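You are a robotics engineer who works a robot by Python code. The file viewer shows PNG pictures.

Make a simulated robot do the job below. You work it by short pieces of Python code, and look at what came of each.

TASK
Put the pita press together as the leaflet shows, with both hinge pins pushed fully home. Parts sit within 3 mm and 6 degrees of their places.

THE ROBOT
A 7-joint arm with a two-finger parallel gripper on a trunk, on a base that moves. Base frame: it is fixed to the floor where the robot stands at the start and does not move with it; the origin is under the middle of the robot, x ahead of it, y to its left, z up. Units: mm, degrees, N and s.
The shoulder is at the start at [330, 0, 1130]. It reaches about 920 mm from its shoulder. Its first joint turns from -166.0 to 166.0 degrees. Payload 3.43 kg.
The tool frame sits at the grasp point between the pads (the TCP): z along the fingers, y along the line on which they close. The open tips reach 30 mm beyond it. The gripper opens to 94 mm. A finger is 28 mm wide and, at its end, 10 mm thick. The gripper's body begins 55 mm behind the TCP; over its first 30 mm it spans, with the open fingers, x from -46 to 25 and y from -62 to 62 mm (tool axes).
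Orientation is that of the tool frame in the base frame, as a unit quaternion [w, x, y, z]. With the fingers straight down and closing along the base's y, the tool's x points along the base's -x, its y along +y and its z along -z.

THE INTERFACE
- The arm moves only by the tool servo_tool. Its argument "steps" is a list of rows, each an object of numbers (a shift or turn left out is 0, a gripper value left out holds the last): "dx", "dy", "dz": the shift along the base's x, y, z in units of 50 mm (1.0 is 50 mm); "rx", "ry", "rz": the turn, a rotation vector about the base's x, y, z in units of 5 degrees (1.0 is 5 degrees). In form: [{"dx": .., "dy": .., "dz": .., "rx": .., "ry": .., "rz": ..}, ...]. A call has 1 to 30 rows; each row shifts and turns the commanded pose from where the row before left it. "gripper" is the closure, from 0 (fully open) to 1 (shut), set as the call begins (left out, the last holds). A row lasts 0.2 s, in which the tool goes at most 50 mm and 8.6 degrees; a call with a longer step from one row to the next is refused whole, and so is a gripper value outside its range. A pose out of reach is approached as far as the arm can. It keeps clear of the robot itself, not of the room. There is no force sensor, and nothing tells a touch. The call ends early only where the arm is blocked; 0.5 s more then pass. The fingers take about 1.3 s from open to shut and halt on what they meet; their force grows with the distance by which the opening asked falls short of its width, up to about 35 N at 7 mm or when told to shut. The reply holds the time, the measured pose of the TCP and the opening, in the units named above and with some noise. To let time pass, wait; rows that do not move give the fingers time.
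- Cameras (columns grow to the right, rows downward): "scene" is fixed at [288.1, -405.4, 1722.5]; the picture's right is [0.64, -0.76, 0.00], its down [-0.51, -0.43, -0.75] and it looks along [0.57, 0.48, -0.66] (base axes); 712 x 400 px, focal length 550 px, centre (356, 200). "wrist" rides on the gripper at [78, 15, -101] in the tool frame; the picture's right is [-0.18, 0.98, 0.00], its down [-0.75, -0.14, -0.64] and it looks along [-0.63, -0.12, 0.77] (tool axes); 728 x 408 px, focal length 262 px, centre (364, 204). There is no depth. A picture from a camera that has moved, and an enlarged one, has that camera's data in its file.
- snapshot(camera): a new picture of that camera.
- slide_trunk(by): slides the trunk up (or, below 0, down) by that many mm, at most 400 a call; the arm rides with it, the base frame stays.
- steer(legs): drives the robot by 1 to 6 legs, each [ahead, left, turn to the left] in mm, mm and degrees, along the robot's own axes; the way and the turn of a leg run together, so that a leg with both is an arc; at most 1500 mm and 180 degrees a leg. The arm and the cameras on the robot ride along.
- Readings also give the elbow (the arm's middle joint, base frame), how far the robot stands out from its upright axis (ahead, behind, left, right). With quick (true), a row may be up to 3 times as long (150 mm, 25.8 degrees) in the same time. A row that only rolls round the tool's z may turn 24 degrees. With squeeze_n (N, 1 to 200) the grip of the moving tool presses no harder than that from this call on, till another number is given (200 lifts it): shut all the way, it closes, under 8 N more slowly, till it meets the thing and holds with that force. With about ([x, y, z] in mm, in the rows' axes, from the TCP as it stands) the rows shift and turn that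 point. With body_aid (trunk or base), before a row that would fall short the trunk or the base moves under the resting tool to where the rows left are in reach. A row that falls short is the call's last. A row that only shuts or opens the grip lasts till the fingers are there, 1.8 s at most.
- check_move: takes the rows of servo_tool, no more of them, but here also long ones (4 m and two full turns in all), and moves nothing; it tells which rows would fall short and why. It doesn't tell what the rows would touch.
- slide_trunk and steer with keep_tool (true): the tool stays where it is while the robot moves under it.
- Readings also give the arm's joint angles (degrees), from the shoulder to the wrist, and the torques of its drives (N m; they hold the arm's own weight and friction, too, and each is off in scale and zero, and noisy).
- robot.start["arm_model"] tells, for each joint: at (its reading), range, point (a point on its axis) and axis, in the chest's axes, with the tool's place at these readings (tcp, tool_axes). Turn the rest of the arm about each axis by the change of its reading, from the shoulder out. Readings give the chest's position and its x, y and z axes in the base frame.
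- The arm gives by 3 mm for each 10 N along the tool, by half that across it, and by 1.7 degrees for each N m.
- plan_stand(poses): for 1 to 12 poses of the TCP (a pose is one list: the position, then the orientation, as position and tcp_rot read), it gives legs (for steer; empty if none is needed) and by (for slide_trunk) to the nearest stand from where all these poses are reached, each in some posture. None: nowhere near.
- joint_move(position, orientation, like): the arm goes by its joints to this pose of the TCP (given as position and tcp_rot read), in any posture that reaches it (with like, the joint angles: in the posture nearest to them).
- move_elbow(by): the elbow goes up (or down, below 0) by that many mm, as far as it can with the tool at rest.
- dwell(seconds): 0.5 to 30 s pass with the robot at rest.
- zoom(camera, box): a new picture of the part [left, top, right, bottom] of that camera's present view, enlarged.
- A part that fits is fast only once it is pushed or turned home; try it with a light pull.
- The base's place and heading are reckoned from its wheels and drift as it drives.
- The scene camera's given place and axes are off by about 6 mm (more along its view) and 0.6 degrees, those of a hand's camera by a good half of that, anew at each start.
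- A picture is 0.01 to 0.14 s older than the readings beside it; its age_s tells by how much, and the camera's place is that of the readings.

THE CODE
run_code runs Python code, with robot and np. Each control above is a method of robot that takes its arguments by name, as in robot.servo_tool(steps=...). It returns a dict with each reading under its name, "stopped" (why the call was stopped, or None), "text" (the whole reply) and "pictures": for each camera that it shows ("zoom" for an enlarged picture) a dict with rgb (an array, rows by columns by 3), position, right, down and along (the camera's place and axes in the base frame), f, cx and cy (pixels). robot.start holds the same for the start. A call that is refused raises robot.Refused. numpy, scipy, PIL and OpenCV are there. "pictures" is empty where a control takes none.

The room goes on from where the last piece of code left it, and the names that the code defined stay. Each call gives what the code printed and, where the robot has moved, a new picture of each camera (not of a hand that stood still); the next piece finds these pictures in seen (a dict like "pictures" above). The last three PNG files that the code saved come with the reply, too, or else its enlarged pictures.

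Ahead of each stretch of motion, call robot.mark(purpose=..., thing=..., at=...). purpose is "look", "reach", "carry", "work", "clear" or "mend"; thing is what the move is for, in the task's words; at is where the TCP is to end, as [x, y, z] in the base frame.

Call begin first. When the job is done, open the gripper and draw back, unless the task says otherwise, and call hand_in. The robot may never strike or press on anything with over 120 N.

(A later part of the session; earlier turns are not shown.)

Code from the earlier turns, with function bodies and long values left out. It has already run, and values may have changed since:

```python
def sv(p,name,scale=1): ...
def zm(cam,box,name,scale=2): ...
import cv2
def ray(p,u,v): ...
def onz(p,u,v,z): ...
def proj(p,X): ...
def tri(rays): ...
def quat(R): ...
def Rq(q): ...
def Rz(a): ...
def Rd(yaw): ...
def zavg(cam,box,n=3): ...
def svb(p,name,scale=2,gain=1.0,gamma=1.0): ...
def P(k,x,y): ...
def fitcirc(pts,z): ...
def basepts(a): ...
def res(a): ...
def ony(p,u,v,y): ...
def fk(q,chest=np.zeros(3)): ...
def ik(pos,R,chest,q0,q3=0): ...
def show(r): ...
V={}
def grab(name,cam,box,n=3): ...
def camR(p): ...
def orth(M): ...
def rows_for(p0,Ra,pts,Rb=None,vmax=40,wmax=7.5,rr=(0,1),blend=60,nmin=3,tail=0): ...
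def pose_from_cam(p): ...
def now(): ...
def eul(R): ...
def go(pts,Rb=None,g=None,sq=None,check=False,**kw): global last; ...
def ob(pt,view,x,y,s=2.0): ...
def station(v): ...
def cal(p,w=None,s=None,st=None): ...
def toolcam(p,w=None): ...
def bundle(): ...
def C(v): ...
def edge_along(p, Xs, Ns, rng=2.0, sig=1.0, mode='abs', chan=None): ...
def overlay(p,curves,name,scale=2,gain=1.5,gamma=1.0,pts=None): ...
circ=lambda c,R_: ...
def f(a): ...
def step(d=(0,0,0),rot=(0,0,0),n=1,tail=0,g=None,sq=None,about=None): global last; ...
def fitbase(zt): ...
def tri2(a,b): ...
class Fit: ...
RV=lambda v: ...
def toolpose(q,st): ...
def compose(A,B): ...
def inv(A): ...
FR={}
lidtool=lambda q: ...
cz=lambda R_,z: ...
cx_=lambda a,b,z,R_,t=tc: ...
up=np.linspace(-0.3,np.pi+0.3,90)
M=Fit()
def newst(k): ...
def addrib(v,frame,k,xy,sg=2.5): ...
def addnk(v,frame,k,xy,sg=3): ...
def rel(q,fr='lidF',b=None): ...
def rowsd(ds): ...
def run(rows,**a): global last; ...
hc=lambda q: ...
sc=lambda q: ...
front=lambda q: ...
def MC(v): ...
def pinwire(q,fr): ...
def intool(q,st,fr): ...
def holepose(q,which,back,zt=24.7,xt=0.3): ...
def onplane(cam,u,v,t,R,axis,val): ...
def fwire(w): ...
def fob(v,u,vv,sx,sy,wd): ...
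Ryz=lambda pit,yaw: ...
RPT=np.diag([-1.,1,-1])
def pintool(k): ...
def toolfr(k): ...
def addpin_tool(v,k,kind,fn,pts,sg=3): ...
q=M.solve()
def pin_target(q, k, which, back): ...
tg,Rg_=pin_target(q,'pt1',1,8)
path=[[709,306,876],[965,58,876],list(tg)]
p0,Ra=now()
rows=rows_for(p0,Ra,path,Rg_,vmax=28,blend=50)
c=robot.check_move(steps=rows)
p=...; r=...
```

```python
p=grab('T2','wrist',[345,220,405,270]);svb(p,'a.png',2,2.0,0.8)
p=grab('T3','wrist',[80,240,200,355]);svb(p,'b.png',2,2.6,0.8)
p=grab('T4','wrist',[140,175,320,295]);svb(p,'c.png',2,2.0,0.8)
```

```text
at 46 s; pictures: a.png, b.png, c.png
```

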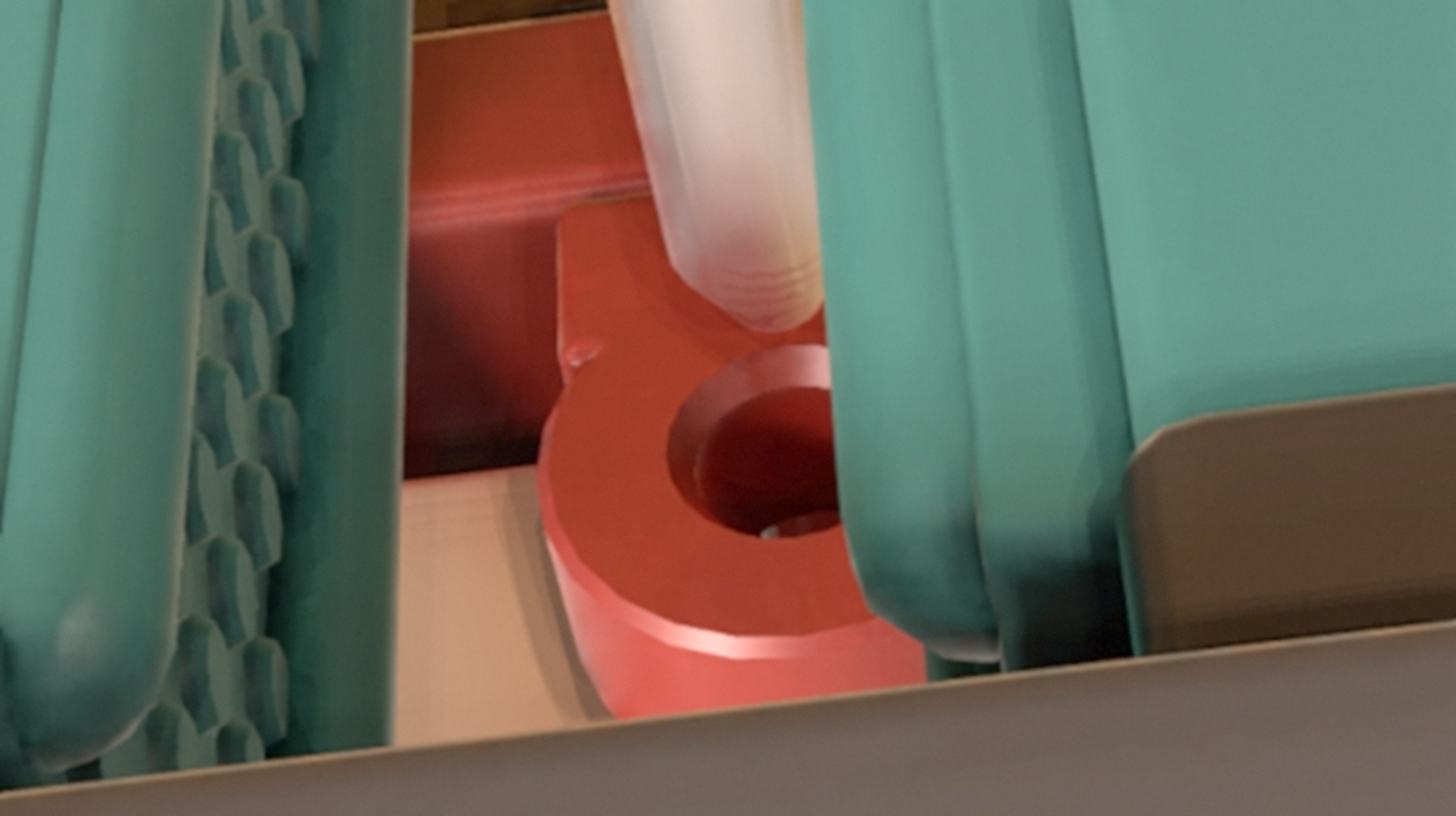

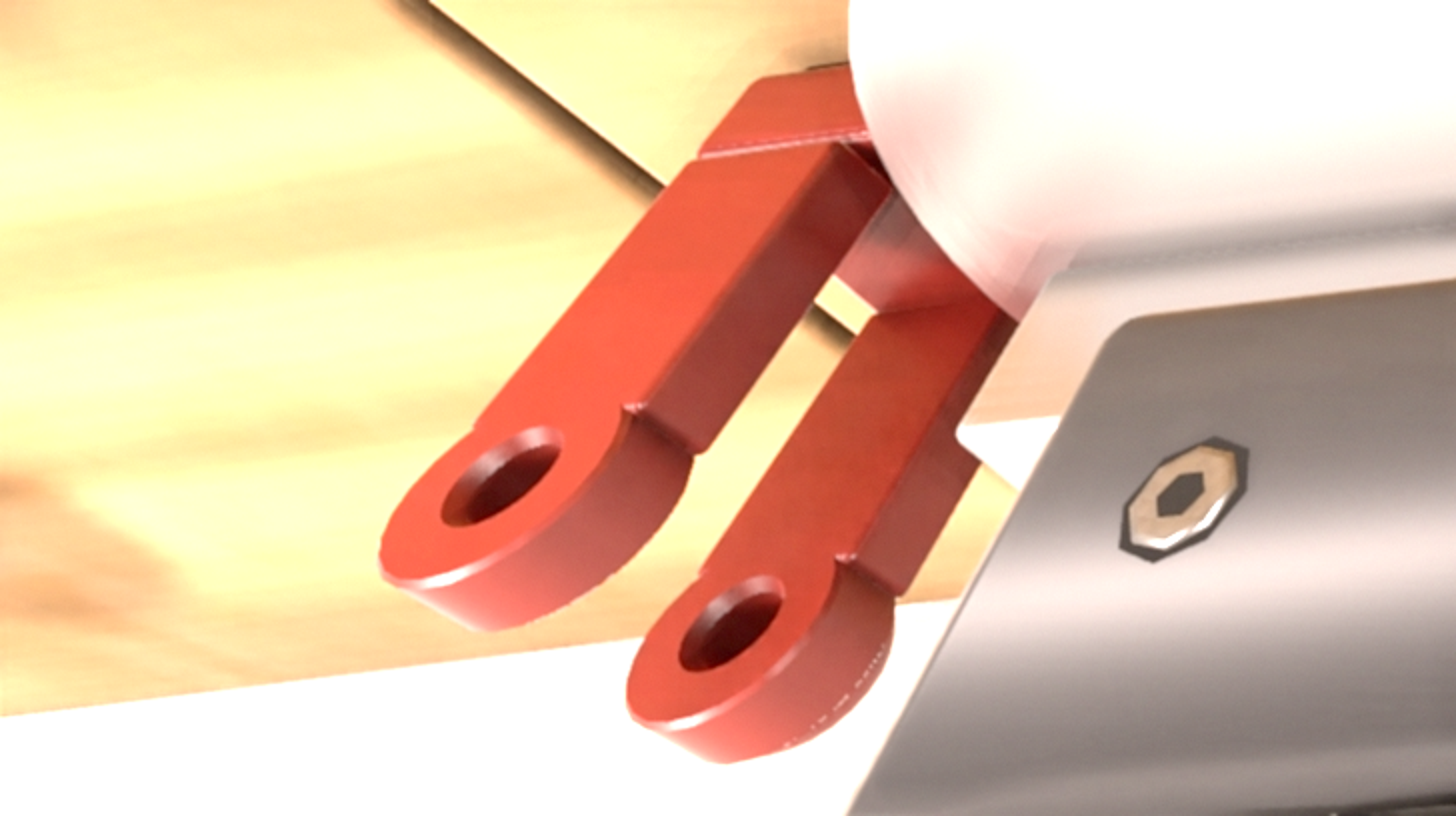

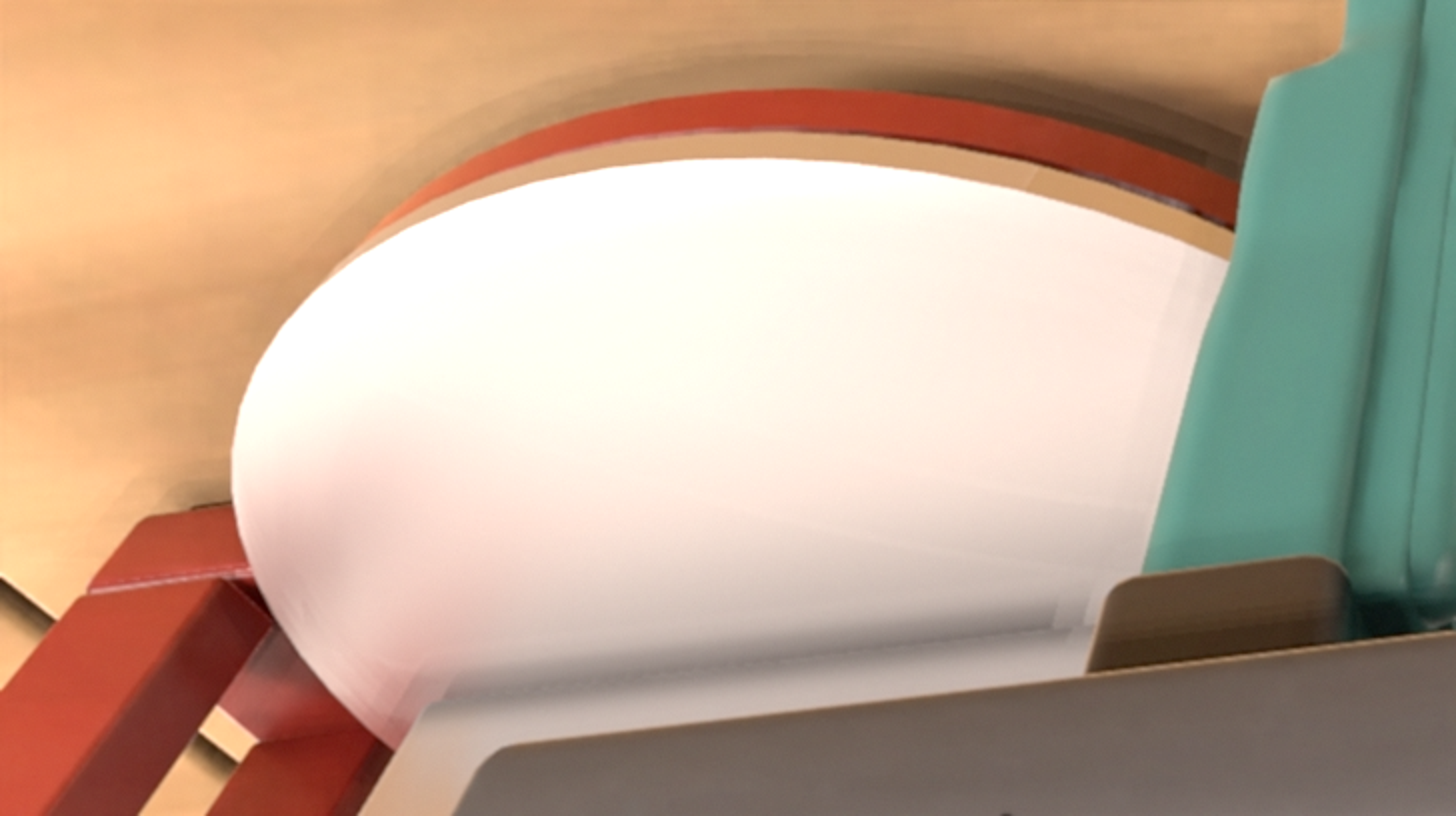

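```python
newst('T');FR['toolT']=lambda q:toolpose(q,'T');FR['pinT']=lambda q:compose(toolpose(q,'T'),pintool('pt1')(q))
M.p('Rm',5.3,1)
holeL=lambda q:cx_(-q['wb'],q['L'],q['hl'],q['Rm']);holeT=lambda q:cx_(-q['wb'],-q['L'],q['ht'],q['Rm'])
M.add('T2','cv','base',holeL,[(668,450),(700,384),(760,351),(810,344),(695,507),(770,539),(835,526)],4)
M.add('low','cv','base',holeL,[(519,385),(545,353),(601,412),(572,441)],3)
M.add('T3','pt','base',lambda q:[-q['wb'],-q['L'],q['ht']],[503,476],4);M.add('T3','pt','base',lambda q:[q['gi'],-q['L'],q['ht']],[732,624],4)
for s,k,sg in zip([(365,49),(645,218),(763,290)],[3,3,2],[1,-1,-1]):
    M.add('sT2','pt','toolT',lambda q,k=k,sg=sg:[q['scr'][0],sg*q['scr'][k],q['scr'][1]],s,2.5)
M.add('sT2','cv','pinT',lambda q:cx_(0,0,0,8.55),[(484,545),(515,513),(550,626),(505,598),(560,540)],4)
M.add('sT2','pt','toolT',lambda q:[q['fg'][0],(19+q['dl'])/2,q['fg'][1]],[434,598],4);M.add('sT2','pt','toolT',lambda q:[q['fg'][0],-(19+q['dl'])/2,q['fg'][1]],[561,683],4)
M.p('lb',[0,0,0],2);FR['lidB']=lambda q:compose(FR['base'](q),(np.array([q['lb'][0],q['lb'][1],0]),Rz(q['lb'][2])))
M.add('T4','cv','lidB',lambda q:cz(q['Rd'],q['td']),[(232,470),(300,307),(500,192),(750,157),(1000,185),(1200,249),(330,688)],4)
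M.add('sK','cv','lidB',lambda q:cz(q['Rd'],q['td']),[(391,390),(640,201),(990,440),(745,625),(560,585),(900,585),(850,250)],3)
addrib('sK','lidB','ribNR',[487,236]);addrib('sK','lidB','ribNL',[518,212]);addrib('sK','lidB','ribFR',[897,480]);addrib('sK','lidB','ribFL',[924,452])
q=M.solve();M.rep('w','pt1','bp','stT','lb','Rm','hl','ht','L','wb','gi')
def pinrel(q,fr,which):
    A=compose(inv(FR['base'](q)),FR[fr](q));h=np.array([-q['wb'],q['L']*which,q['hl'] if which>0 else q['ht']])
    return np.r_[A[0]+A[1]@[q['Lp'],0,0]-h,A[0]-h,np.degrees(A[1][1:,0])]
print(*M.err(lambda q:pinrel(q,'pinT',1)),sep='\n');print('lid eye',M.err(lambda q:rel(q,'lidB')[:2]))
t,R=FR['base'](q)
overlay(MC('T2'),[t+holeL(q)@R.T]+pinwire(q,'pinT'),'a.png',gain=2,gamma=.8)
```

```text
rms 0.45 n 652
    B1 pt tool [1093.  548.] [ 0.9 -6.5]
w [ 3.41 -1.47  1.58 -0.31 -0.1  -0.31] [0.38 0.21 0.75 0.08 0.1  0.09]
pt1 [ 7.38  0.03 21.67 -0.16  0.27] [0.51 0.16 0.93 0.28 0.39]
bp [1138.98  -48.52  822.01   -3.6 ] [0.42 0.45 0.91 0.11]
stT [-0.54 -0.87  0.1  -0.01 -0.05 -0.06] [0.44 0.39 0.48 0.09 0.1  0.1 ]
lb [-0.83  0.39 -0.21] [0.29 0.23 0.38]
Rm [5.25] [0.09]
hl [10.55] [0.35]
ht [34.92] [0.42]
L [95.96] [0.15]
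wb [20.75] [0.08]
gi [10.66] [0.24]
[ -7.89   0.47  -1.52 -64.6    0.42  -1.44   0.05  -0.09]
[0.65 0.25 0.72 0.54 0.22 0.7  0.3  0.4 ]
lid eye (array([-0.48,  0.39]), array([0.72, 0.33]))
at 46 s; pictures: a.png
```

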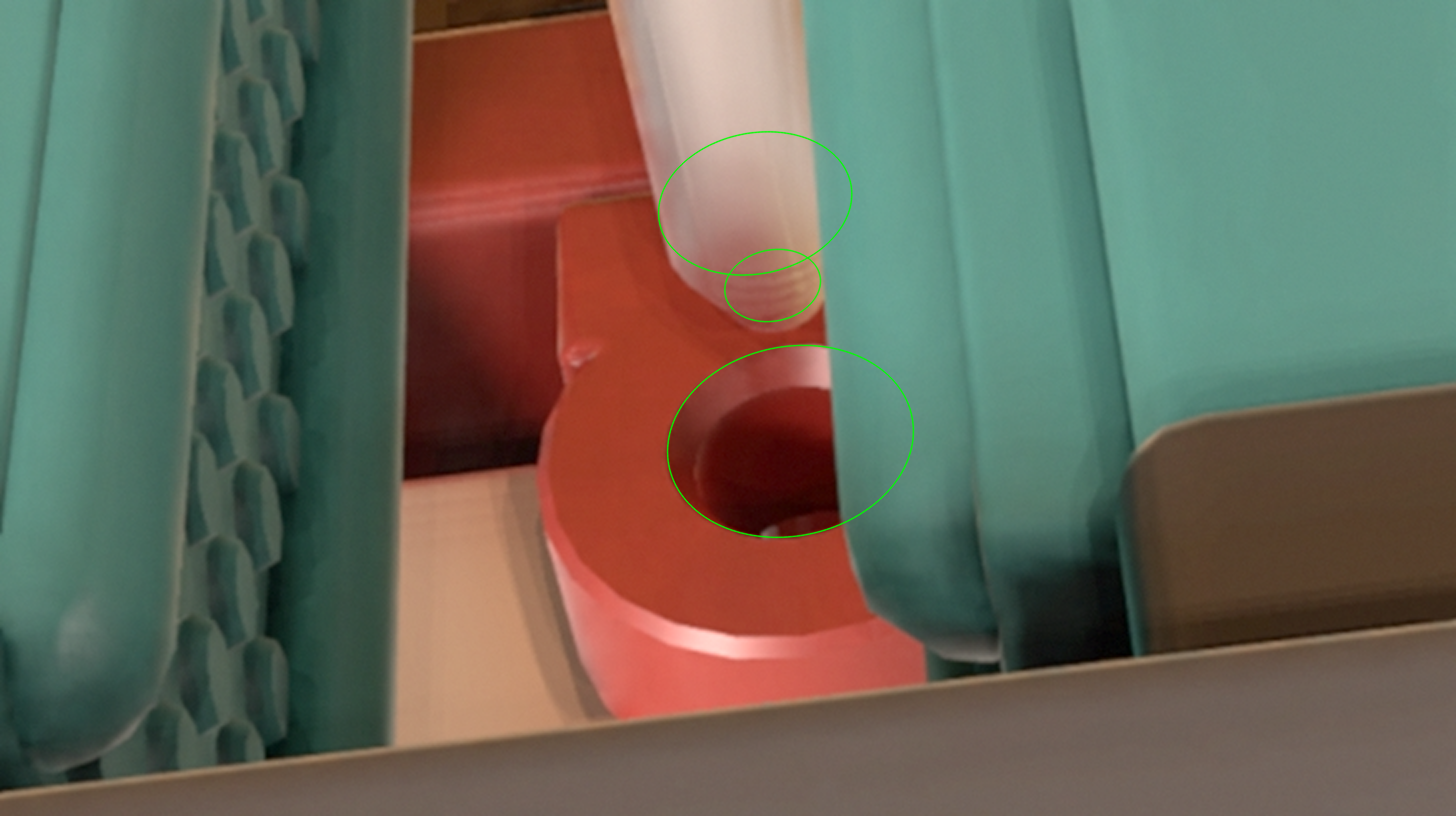

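```python
ax=Rz(q['bp'][3])
def brows(ds): return rowsd([ax@np.array(d,float) for d in ds])
robot.mark(purpose='work',thing='push the first hinge pin through fork and lid eye',at=[1109,49,854])
r=run(brows([(1.5,-0.45,1.3),(3,0,0),(3,0,0),(3,0,0),(3,0,0),(3,0,0),(1.5,0,0)]))
p=grab('U1','wrist',[305,150,445,270]);svb(p,'a.png',2,1.9,0.8)
p=grab('sU','scene',[420,195,540,285]);svb(p,'b.png',2,1.5,0.8)
def shift(a,b,box):
    x0,y0,x1,y1=[int(v/2) for v in box]
    A=np.asarray(V[a]['rgb'],np.float32).mean(2);B=np.asarray(V[b]['rgb'],np.float32).mean(2)
    t=A[y0:y1,x0:x1];m=20;s=B[max(y0-m,0):y1+m,max(x0-m,0):x1+m]
    c=cv2.matchTemplate(s,t,cv2.TM_CCOEFF_NORMED);j,i=np.unravel_index(c.argmax(),c.shape)
    def sub(a,b,c_): return 0.5*(a-c_)/(a-2*b+c_)
    di=sub(*c[j,i-1:i+2]) if 0<i<c.shape[1]-1 else 0;dj=sub(*c[j-1:j+2,i]) if 0<j<c.shape[0]-1 else 0
    return np.round([2*(i+di-(x0-max(x0-m,0))),2*(j+dj-(y0-max(y0-m,0))),c.max()],2)
print('tall fork',shift('sK','sU',[930,420,1140,730]),'rib end',shift('sK','sU',[820,410,930,540]),'pin in hand',shift('T1','U1',[530,50,760,350]))
```

```text
t 48.2 pos [1086.0, 50.8, 853.3] rot [-0.004, 0.029, 1.0, 0.0] w 19.0 stopped None
  q [-49.6, 71.2, 92.9, 79.3, -72.1, -84.2, -27.7] tau [0.58, 20.14, -9.83, 1.17, -0.95, -0.22, -0.05] elbow [821.3, 245.0, 1104.6] base [236.4, -0.9, 0.1] chest [567.9, 0.1, 1226.0]
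  cam-pose [1085.64   50.26  853.41] [ 0.02  0.43 -3.35]
tall fork [-0.03 -0.05  1.  ] rib end [-0.01  0.03  1.  ] pin in hand [-0.06 -0.25  0.97]
at 48 s; pictures: scene, wrist, a.png, b.png
```

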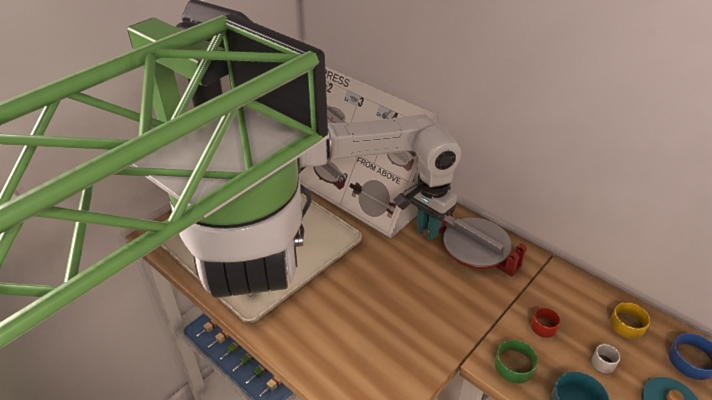

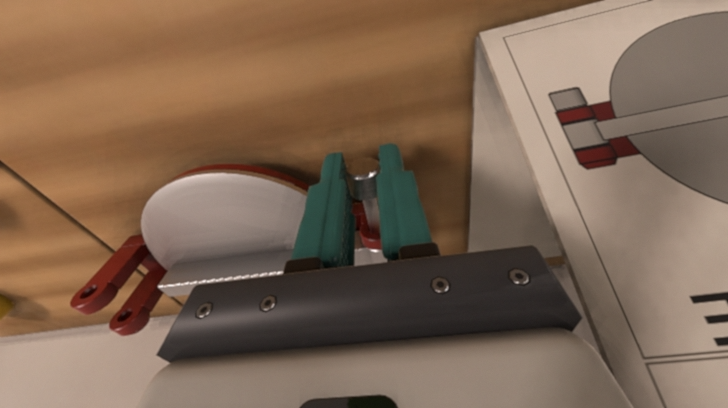

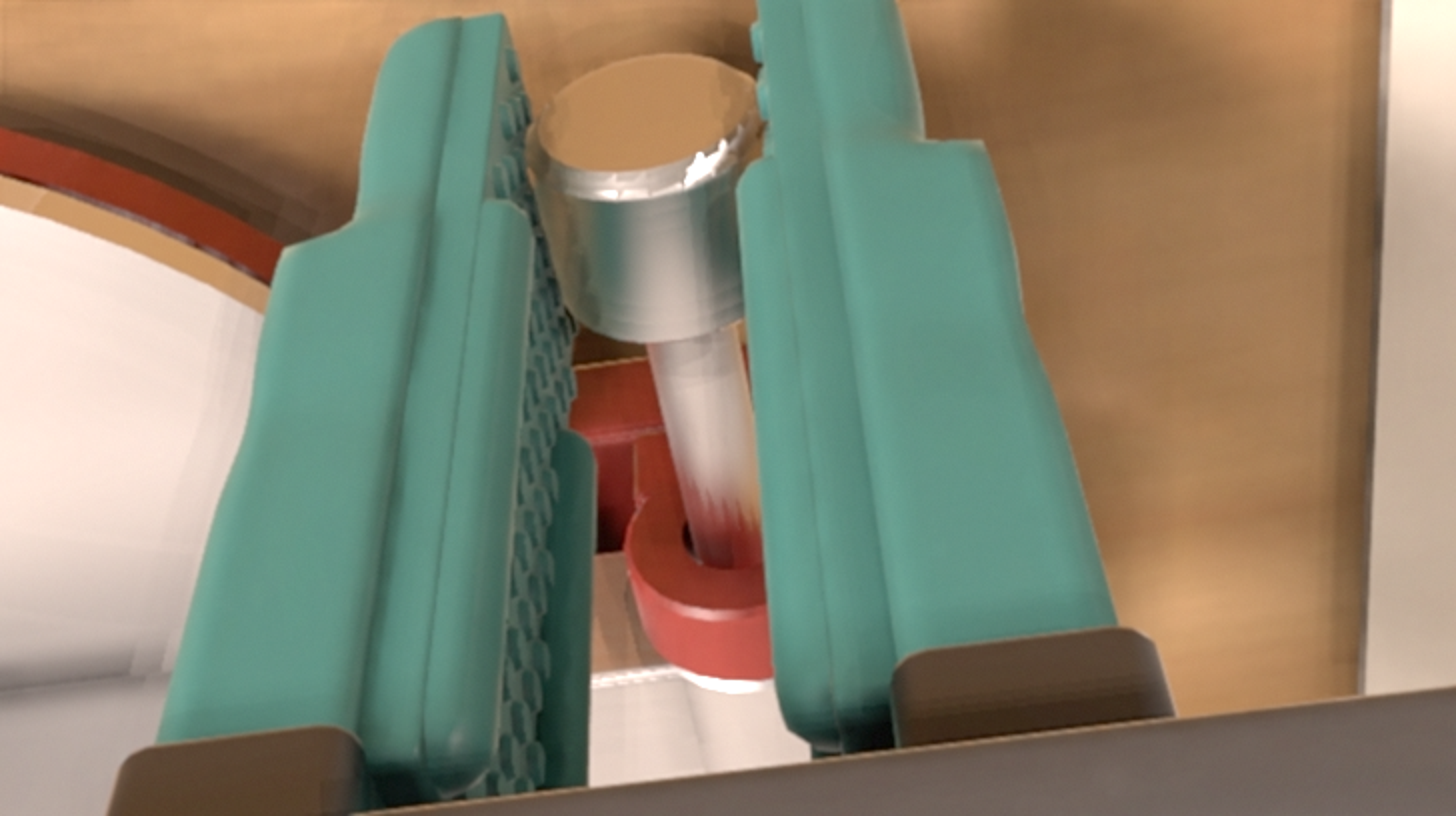

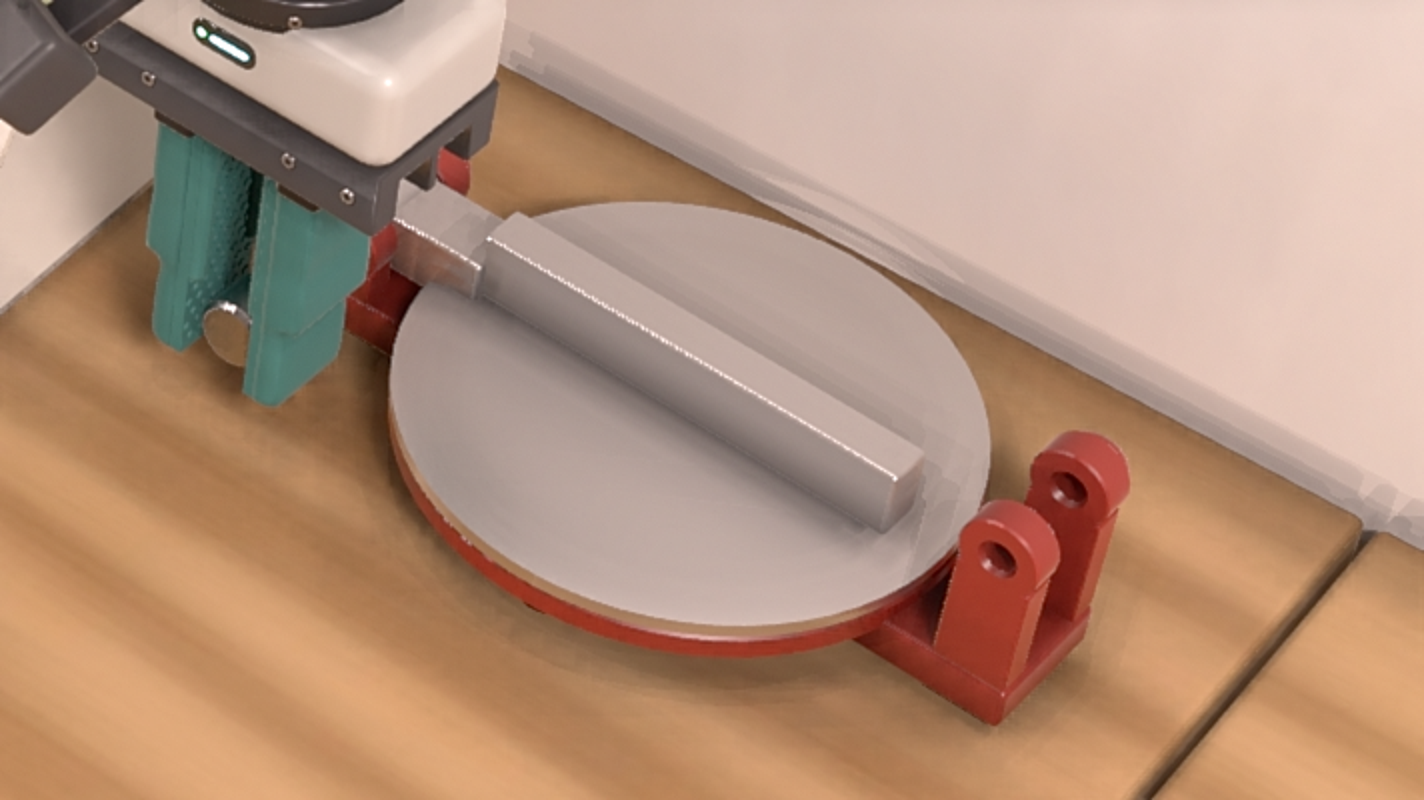

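```python
p=grab('U0','wrist',None,1);cu=cal(V['U0'],q['w'],q['s']);print('leaflet corner',onz(cu,478,35,804))
r=run(brows([(2,0,0),(3,0,0),(4,0,0),(4,0,0),(4,0,0),(3,0,0),(2,0,0)]))
p=grab('W1','wrist',[305,150,445,270]);svb(p,'a.png',2,1.9,0.8)
p=grab('sW','scene',[420,195,540,285]);svb(p,'b.png',2,1.5,0.8)
print('tall fork',shift('sK','sW',[930,420,1140,730]),'rib end',shift('sK','sW',[820,410,930,540]),'pin in hand',shift('T1','W1',[530,50,760,350]))
```

```text
leaflet corner [1036.33754906  118.67884331  804.        ]
t 49.9 pos [1107.2, 49.9, 854.2] rot [-0.003, 0.029, 1.0, 0.002] w 19.0 stopped None
  q [-46.4, 71.4, 91.4, 73.8, -72.4, -84.0, -25.1] tau [1.49, 20.2, -10.87, 2.15, -1.24, 0.2, 0.02] elbow [838.1, 230.3, 1106.9] base [236.4, -0.8, 0.1] chest [567.8, 0.2, 1226.0]
  cam-pose [1108.04   48.69  853.37] [ 0.07  0.45 -3.24]
tall fork [-0.02 -0.04  1.  ] rib end [-0.01  0.03  1.  ] pin in hand [-0.11 -0.63  0.94]
at 50 s; pictures: scene, wrist, a.png, b.png
```

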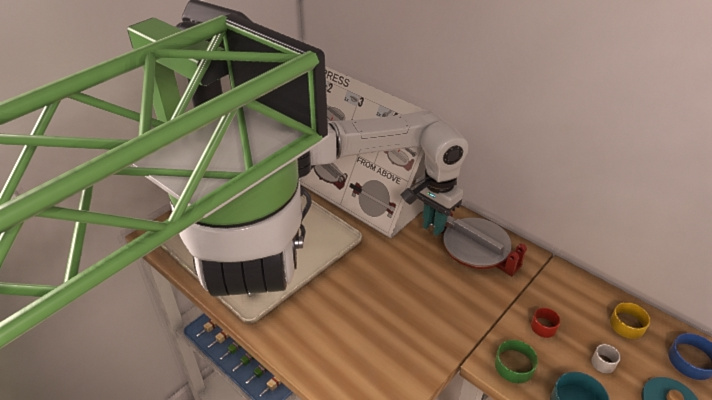

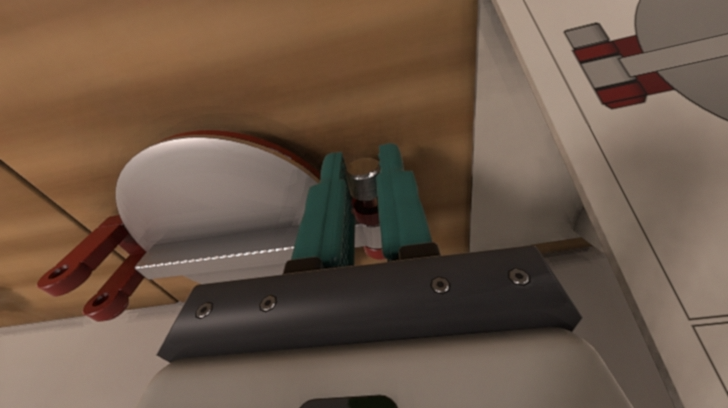

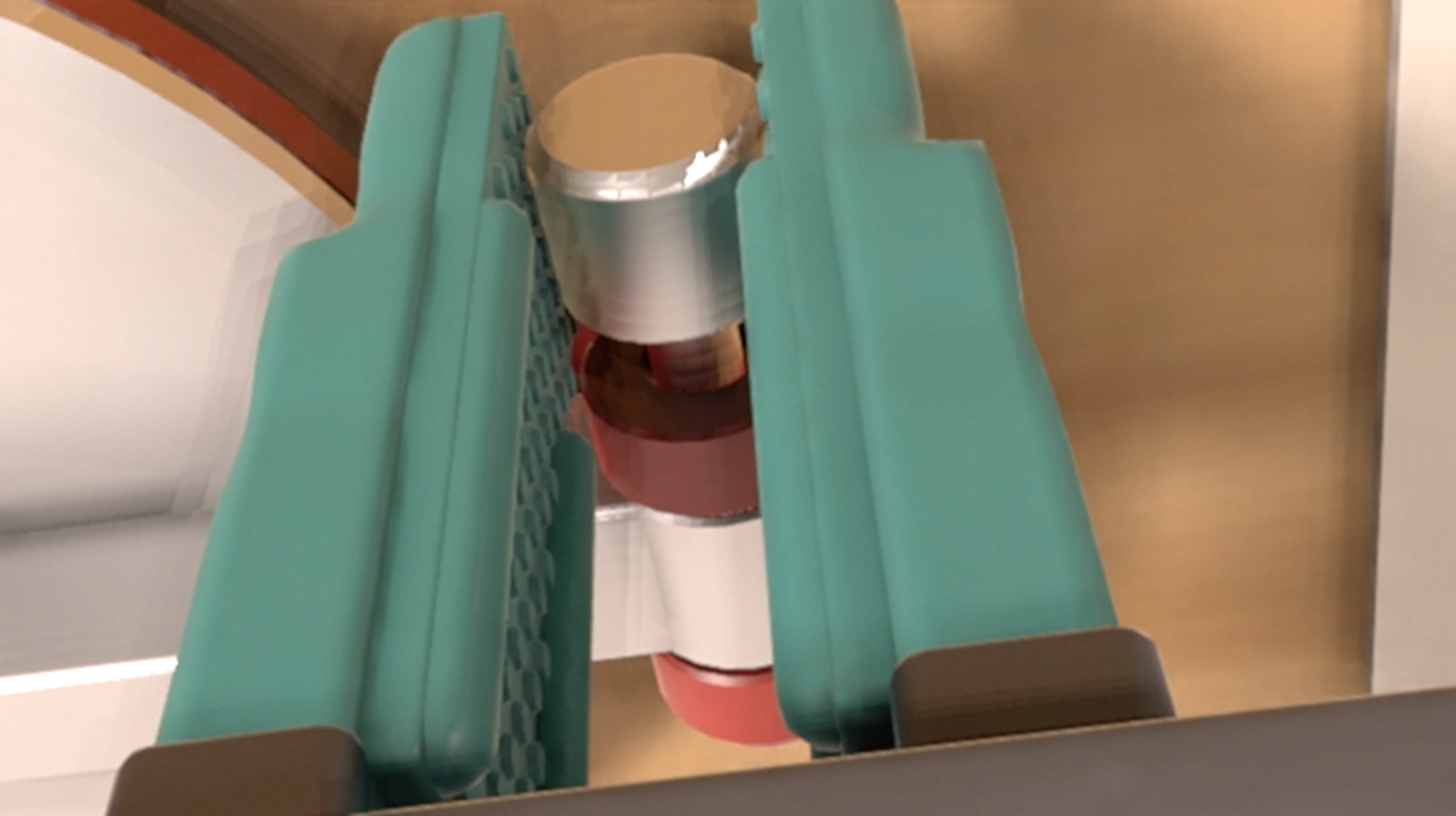

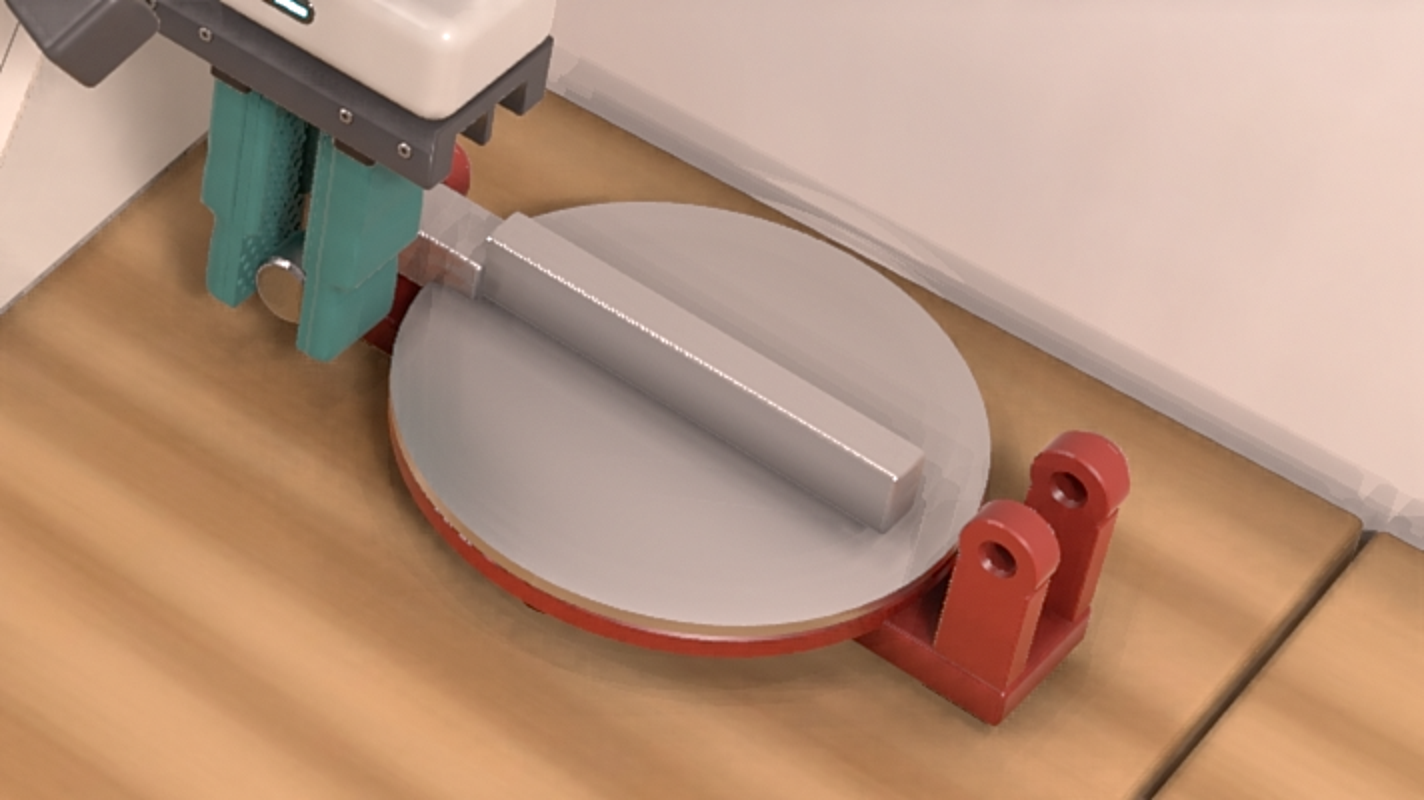

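```python
robot.mark(purpose='work',thing='shift the grip back on the first hinge pin to push it home',at=[1099,49,854])
r=run([dict(dx=0.0)]+brows([(-2,0,0),(-4,0,0),(-2.7,0,0)]),gripper=0.745)
r=run([dict(dx=0.0)]*2,gripper=1.0,squeeze_n=25)
p=grab('X1','wrist',[305,150,445,270]);svb(p,'a.png',2,1.9,0.8)
p=grab('sX','scene',[420,195,540,285]);svb(p,'b.png',2,1.5,0.8)
print('tall fork',shift('sK','sX',[930,420,1140,730]),'rib end',shift('sK','sX',[820,410,930,540]))
```

```text
t 51.6 pos [1098.8, 51.0, 852.4] rot [-0.003, 0.029, 1.0, 0.002] w 24.0 stopped None
  q [-47.7, 71.2, 91.7, 75.9, -72.1, -84.4, -26.0] tau [0.67, 19.94, -9.93, 1.16, -0.83, -0.22, -0.05] elbow [829.0, 235.9, 1107.1] base [236.4, -0.9, 0.1] chest [567.8, 0.1, 1226.0]
  cam-pose [1099.84   49.27  853.49] [ 0.03  0.44 -3.28]
t 53.0 pos [1099.2, 51.3, 852.1] rot [-0.005, 0.028, 1.0, 0.001] w 19.0 stopped None
  q [-47.6, 71.1, 91.7, 75.7, -72.2, -84.4, -25.9] tau [0.57, 20.85, -10.58, 0.94, -0.84, -0.08, -0.15] elbow [832.5, 232.8, 1105.2] base [236.4, -0.9, 0.1] chest [567.8, 0.1, 1226.0]
  cam-pose [1100.03   49.59  854.99] [ 0.06  0.51 -3.23]
tall fork [-0.02 -0.03  1.  ] rib end [-0.01  0.03  1.  ]
at 53 s; pictures: scene, wrist, a.png, b.png
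```

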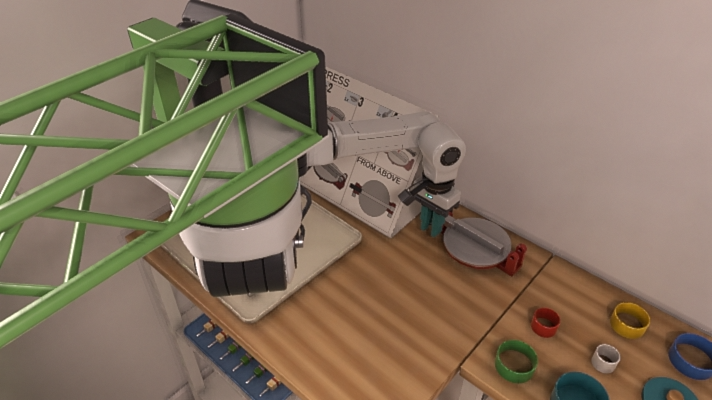

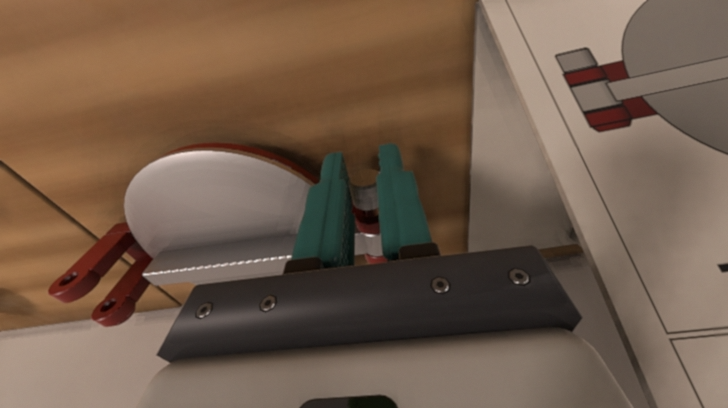

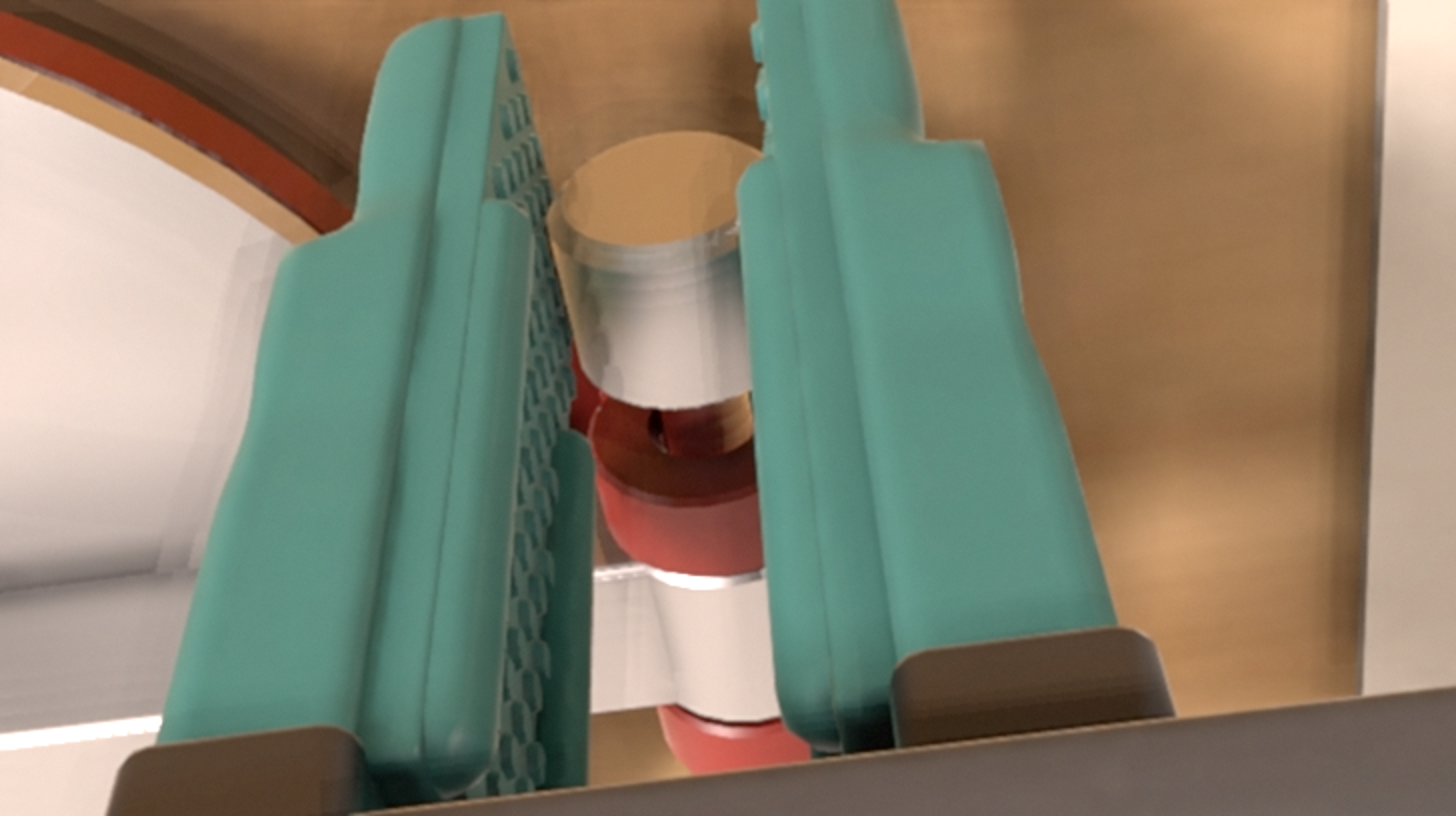

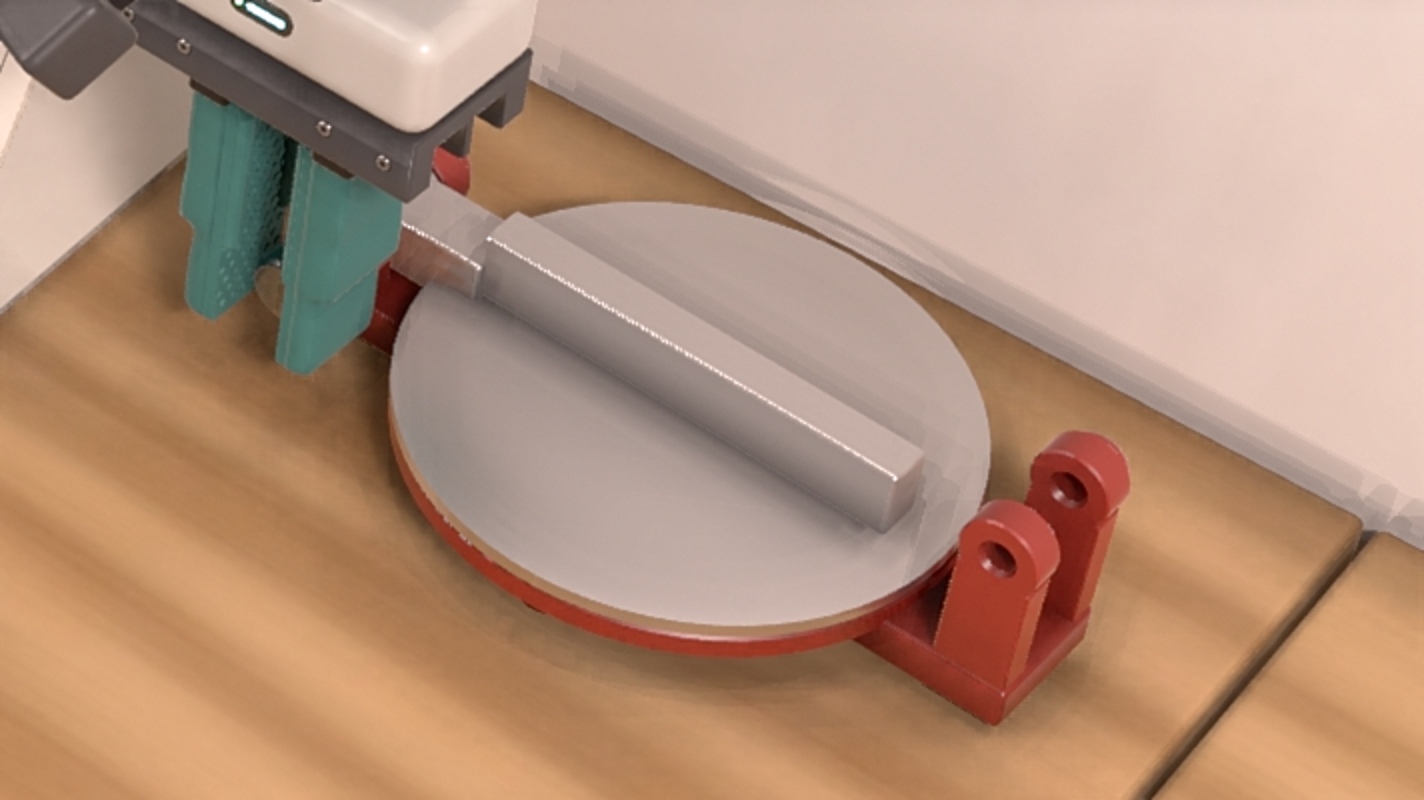

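```python
robot.mark(purpose='work',thing='push the first hinge pin fully home',at=[1110,49,854])
r=run(brows([(1.5,0,0),(2.5,0,0),(2.5,0,0),(2,0,0),(1.3,0,0),(0.8,0,0)]))
p=grab('Y1','wrist',[305,150,445,270]);svb(p,'a.png',2,1.9,0.8)
p=grab('sY','scene',[420,195,540,285]);svb(p,'b.png',2,1.5,0.8)
p=grab('Y2','wrist',[340,175,400,235]);svb(p,'c.png',2,2.2,0.8)
print('tall fork',shift('sK','sY',[930,420,1140,730]),'rib end',shift('sK','sY',[820,410,930,540]),'pin in hand',shift('X1','Y1',[560,120,735,280]),'hand',shift('sX','sY',[300,100,420,190]))
```

```text
t 54.5 pos [1107.1, 49.7, 854.7] rot [-0.006, 0.028, 1.0, 0.001] w 19.0 stopped None
  q [-46.1, 71.7, 91.9, 73.1, -73.1, -83.8, -24.9] tau [1.33, 20.83, -10.98, 0.58, -0.43, 0.91, -0.01] elbow [836.6, 226.4, 1109.7] base [236.3, -0.9, 0.1] chest [567.2, 0.6, 1227.8]
  cam-pose [1108.13   49.37  854.38] [-0.01  0.83 -3.32]
tall fork [0.17 0.06 1.  ] rib end [ 0.3  -0.04  0.99] pin in hand [1.03 0.19 0.95] hand [ 23.27 -16.42   0.98]
at 54 s; pictures: scene, wrist, a.png, b.png, c.png
```

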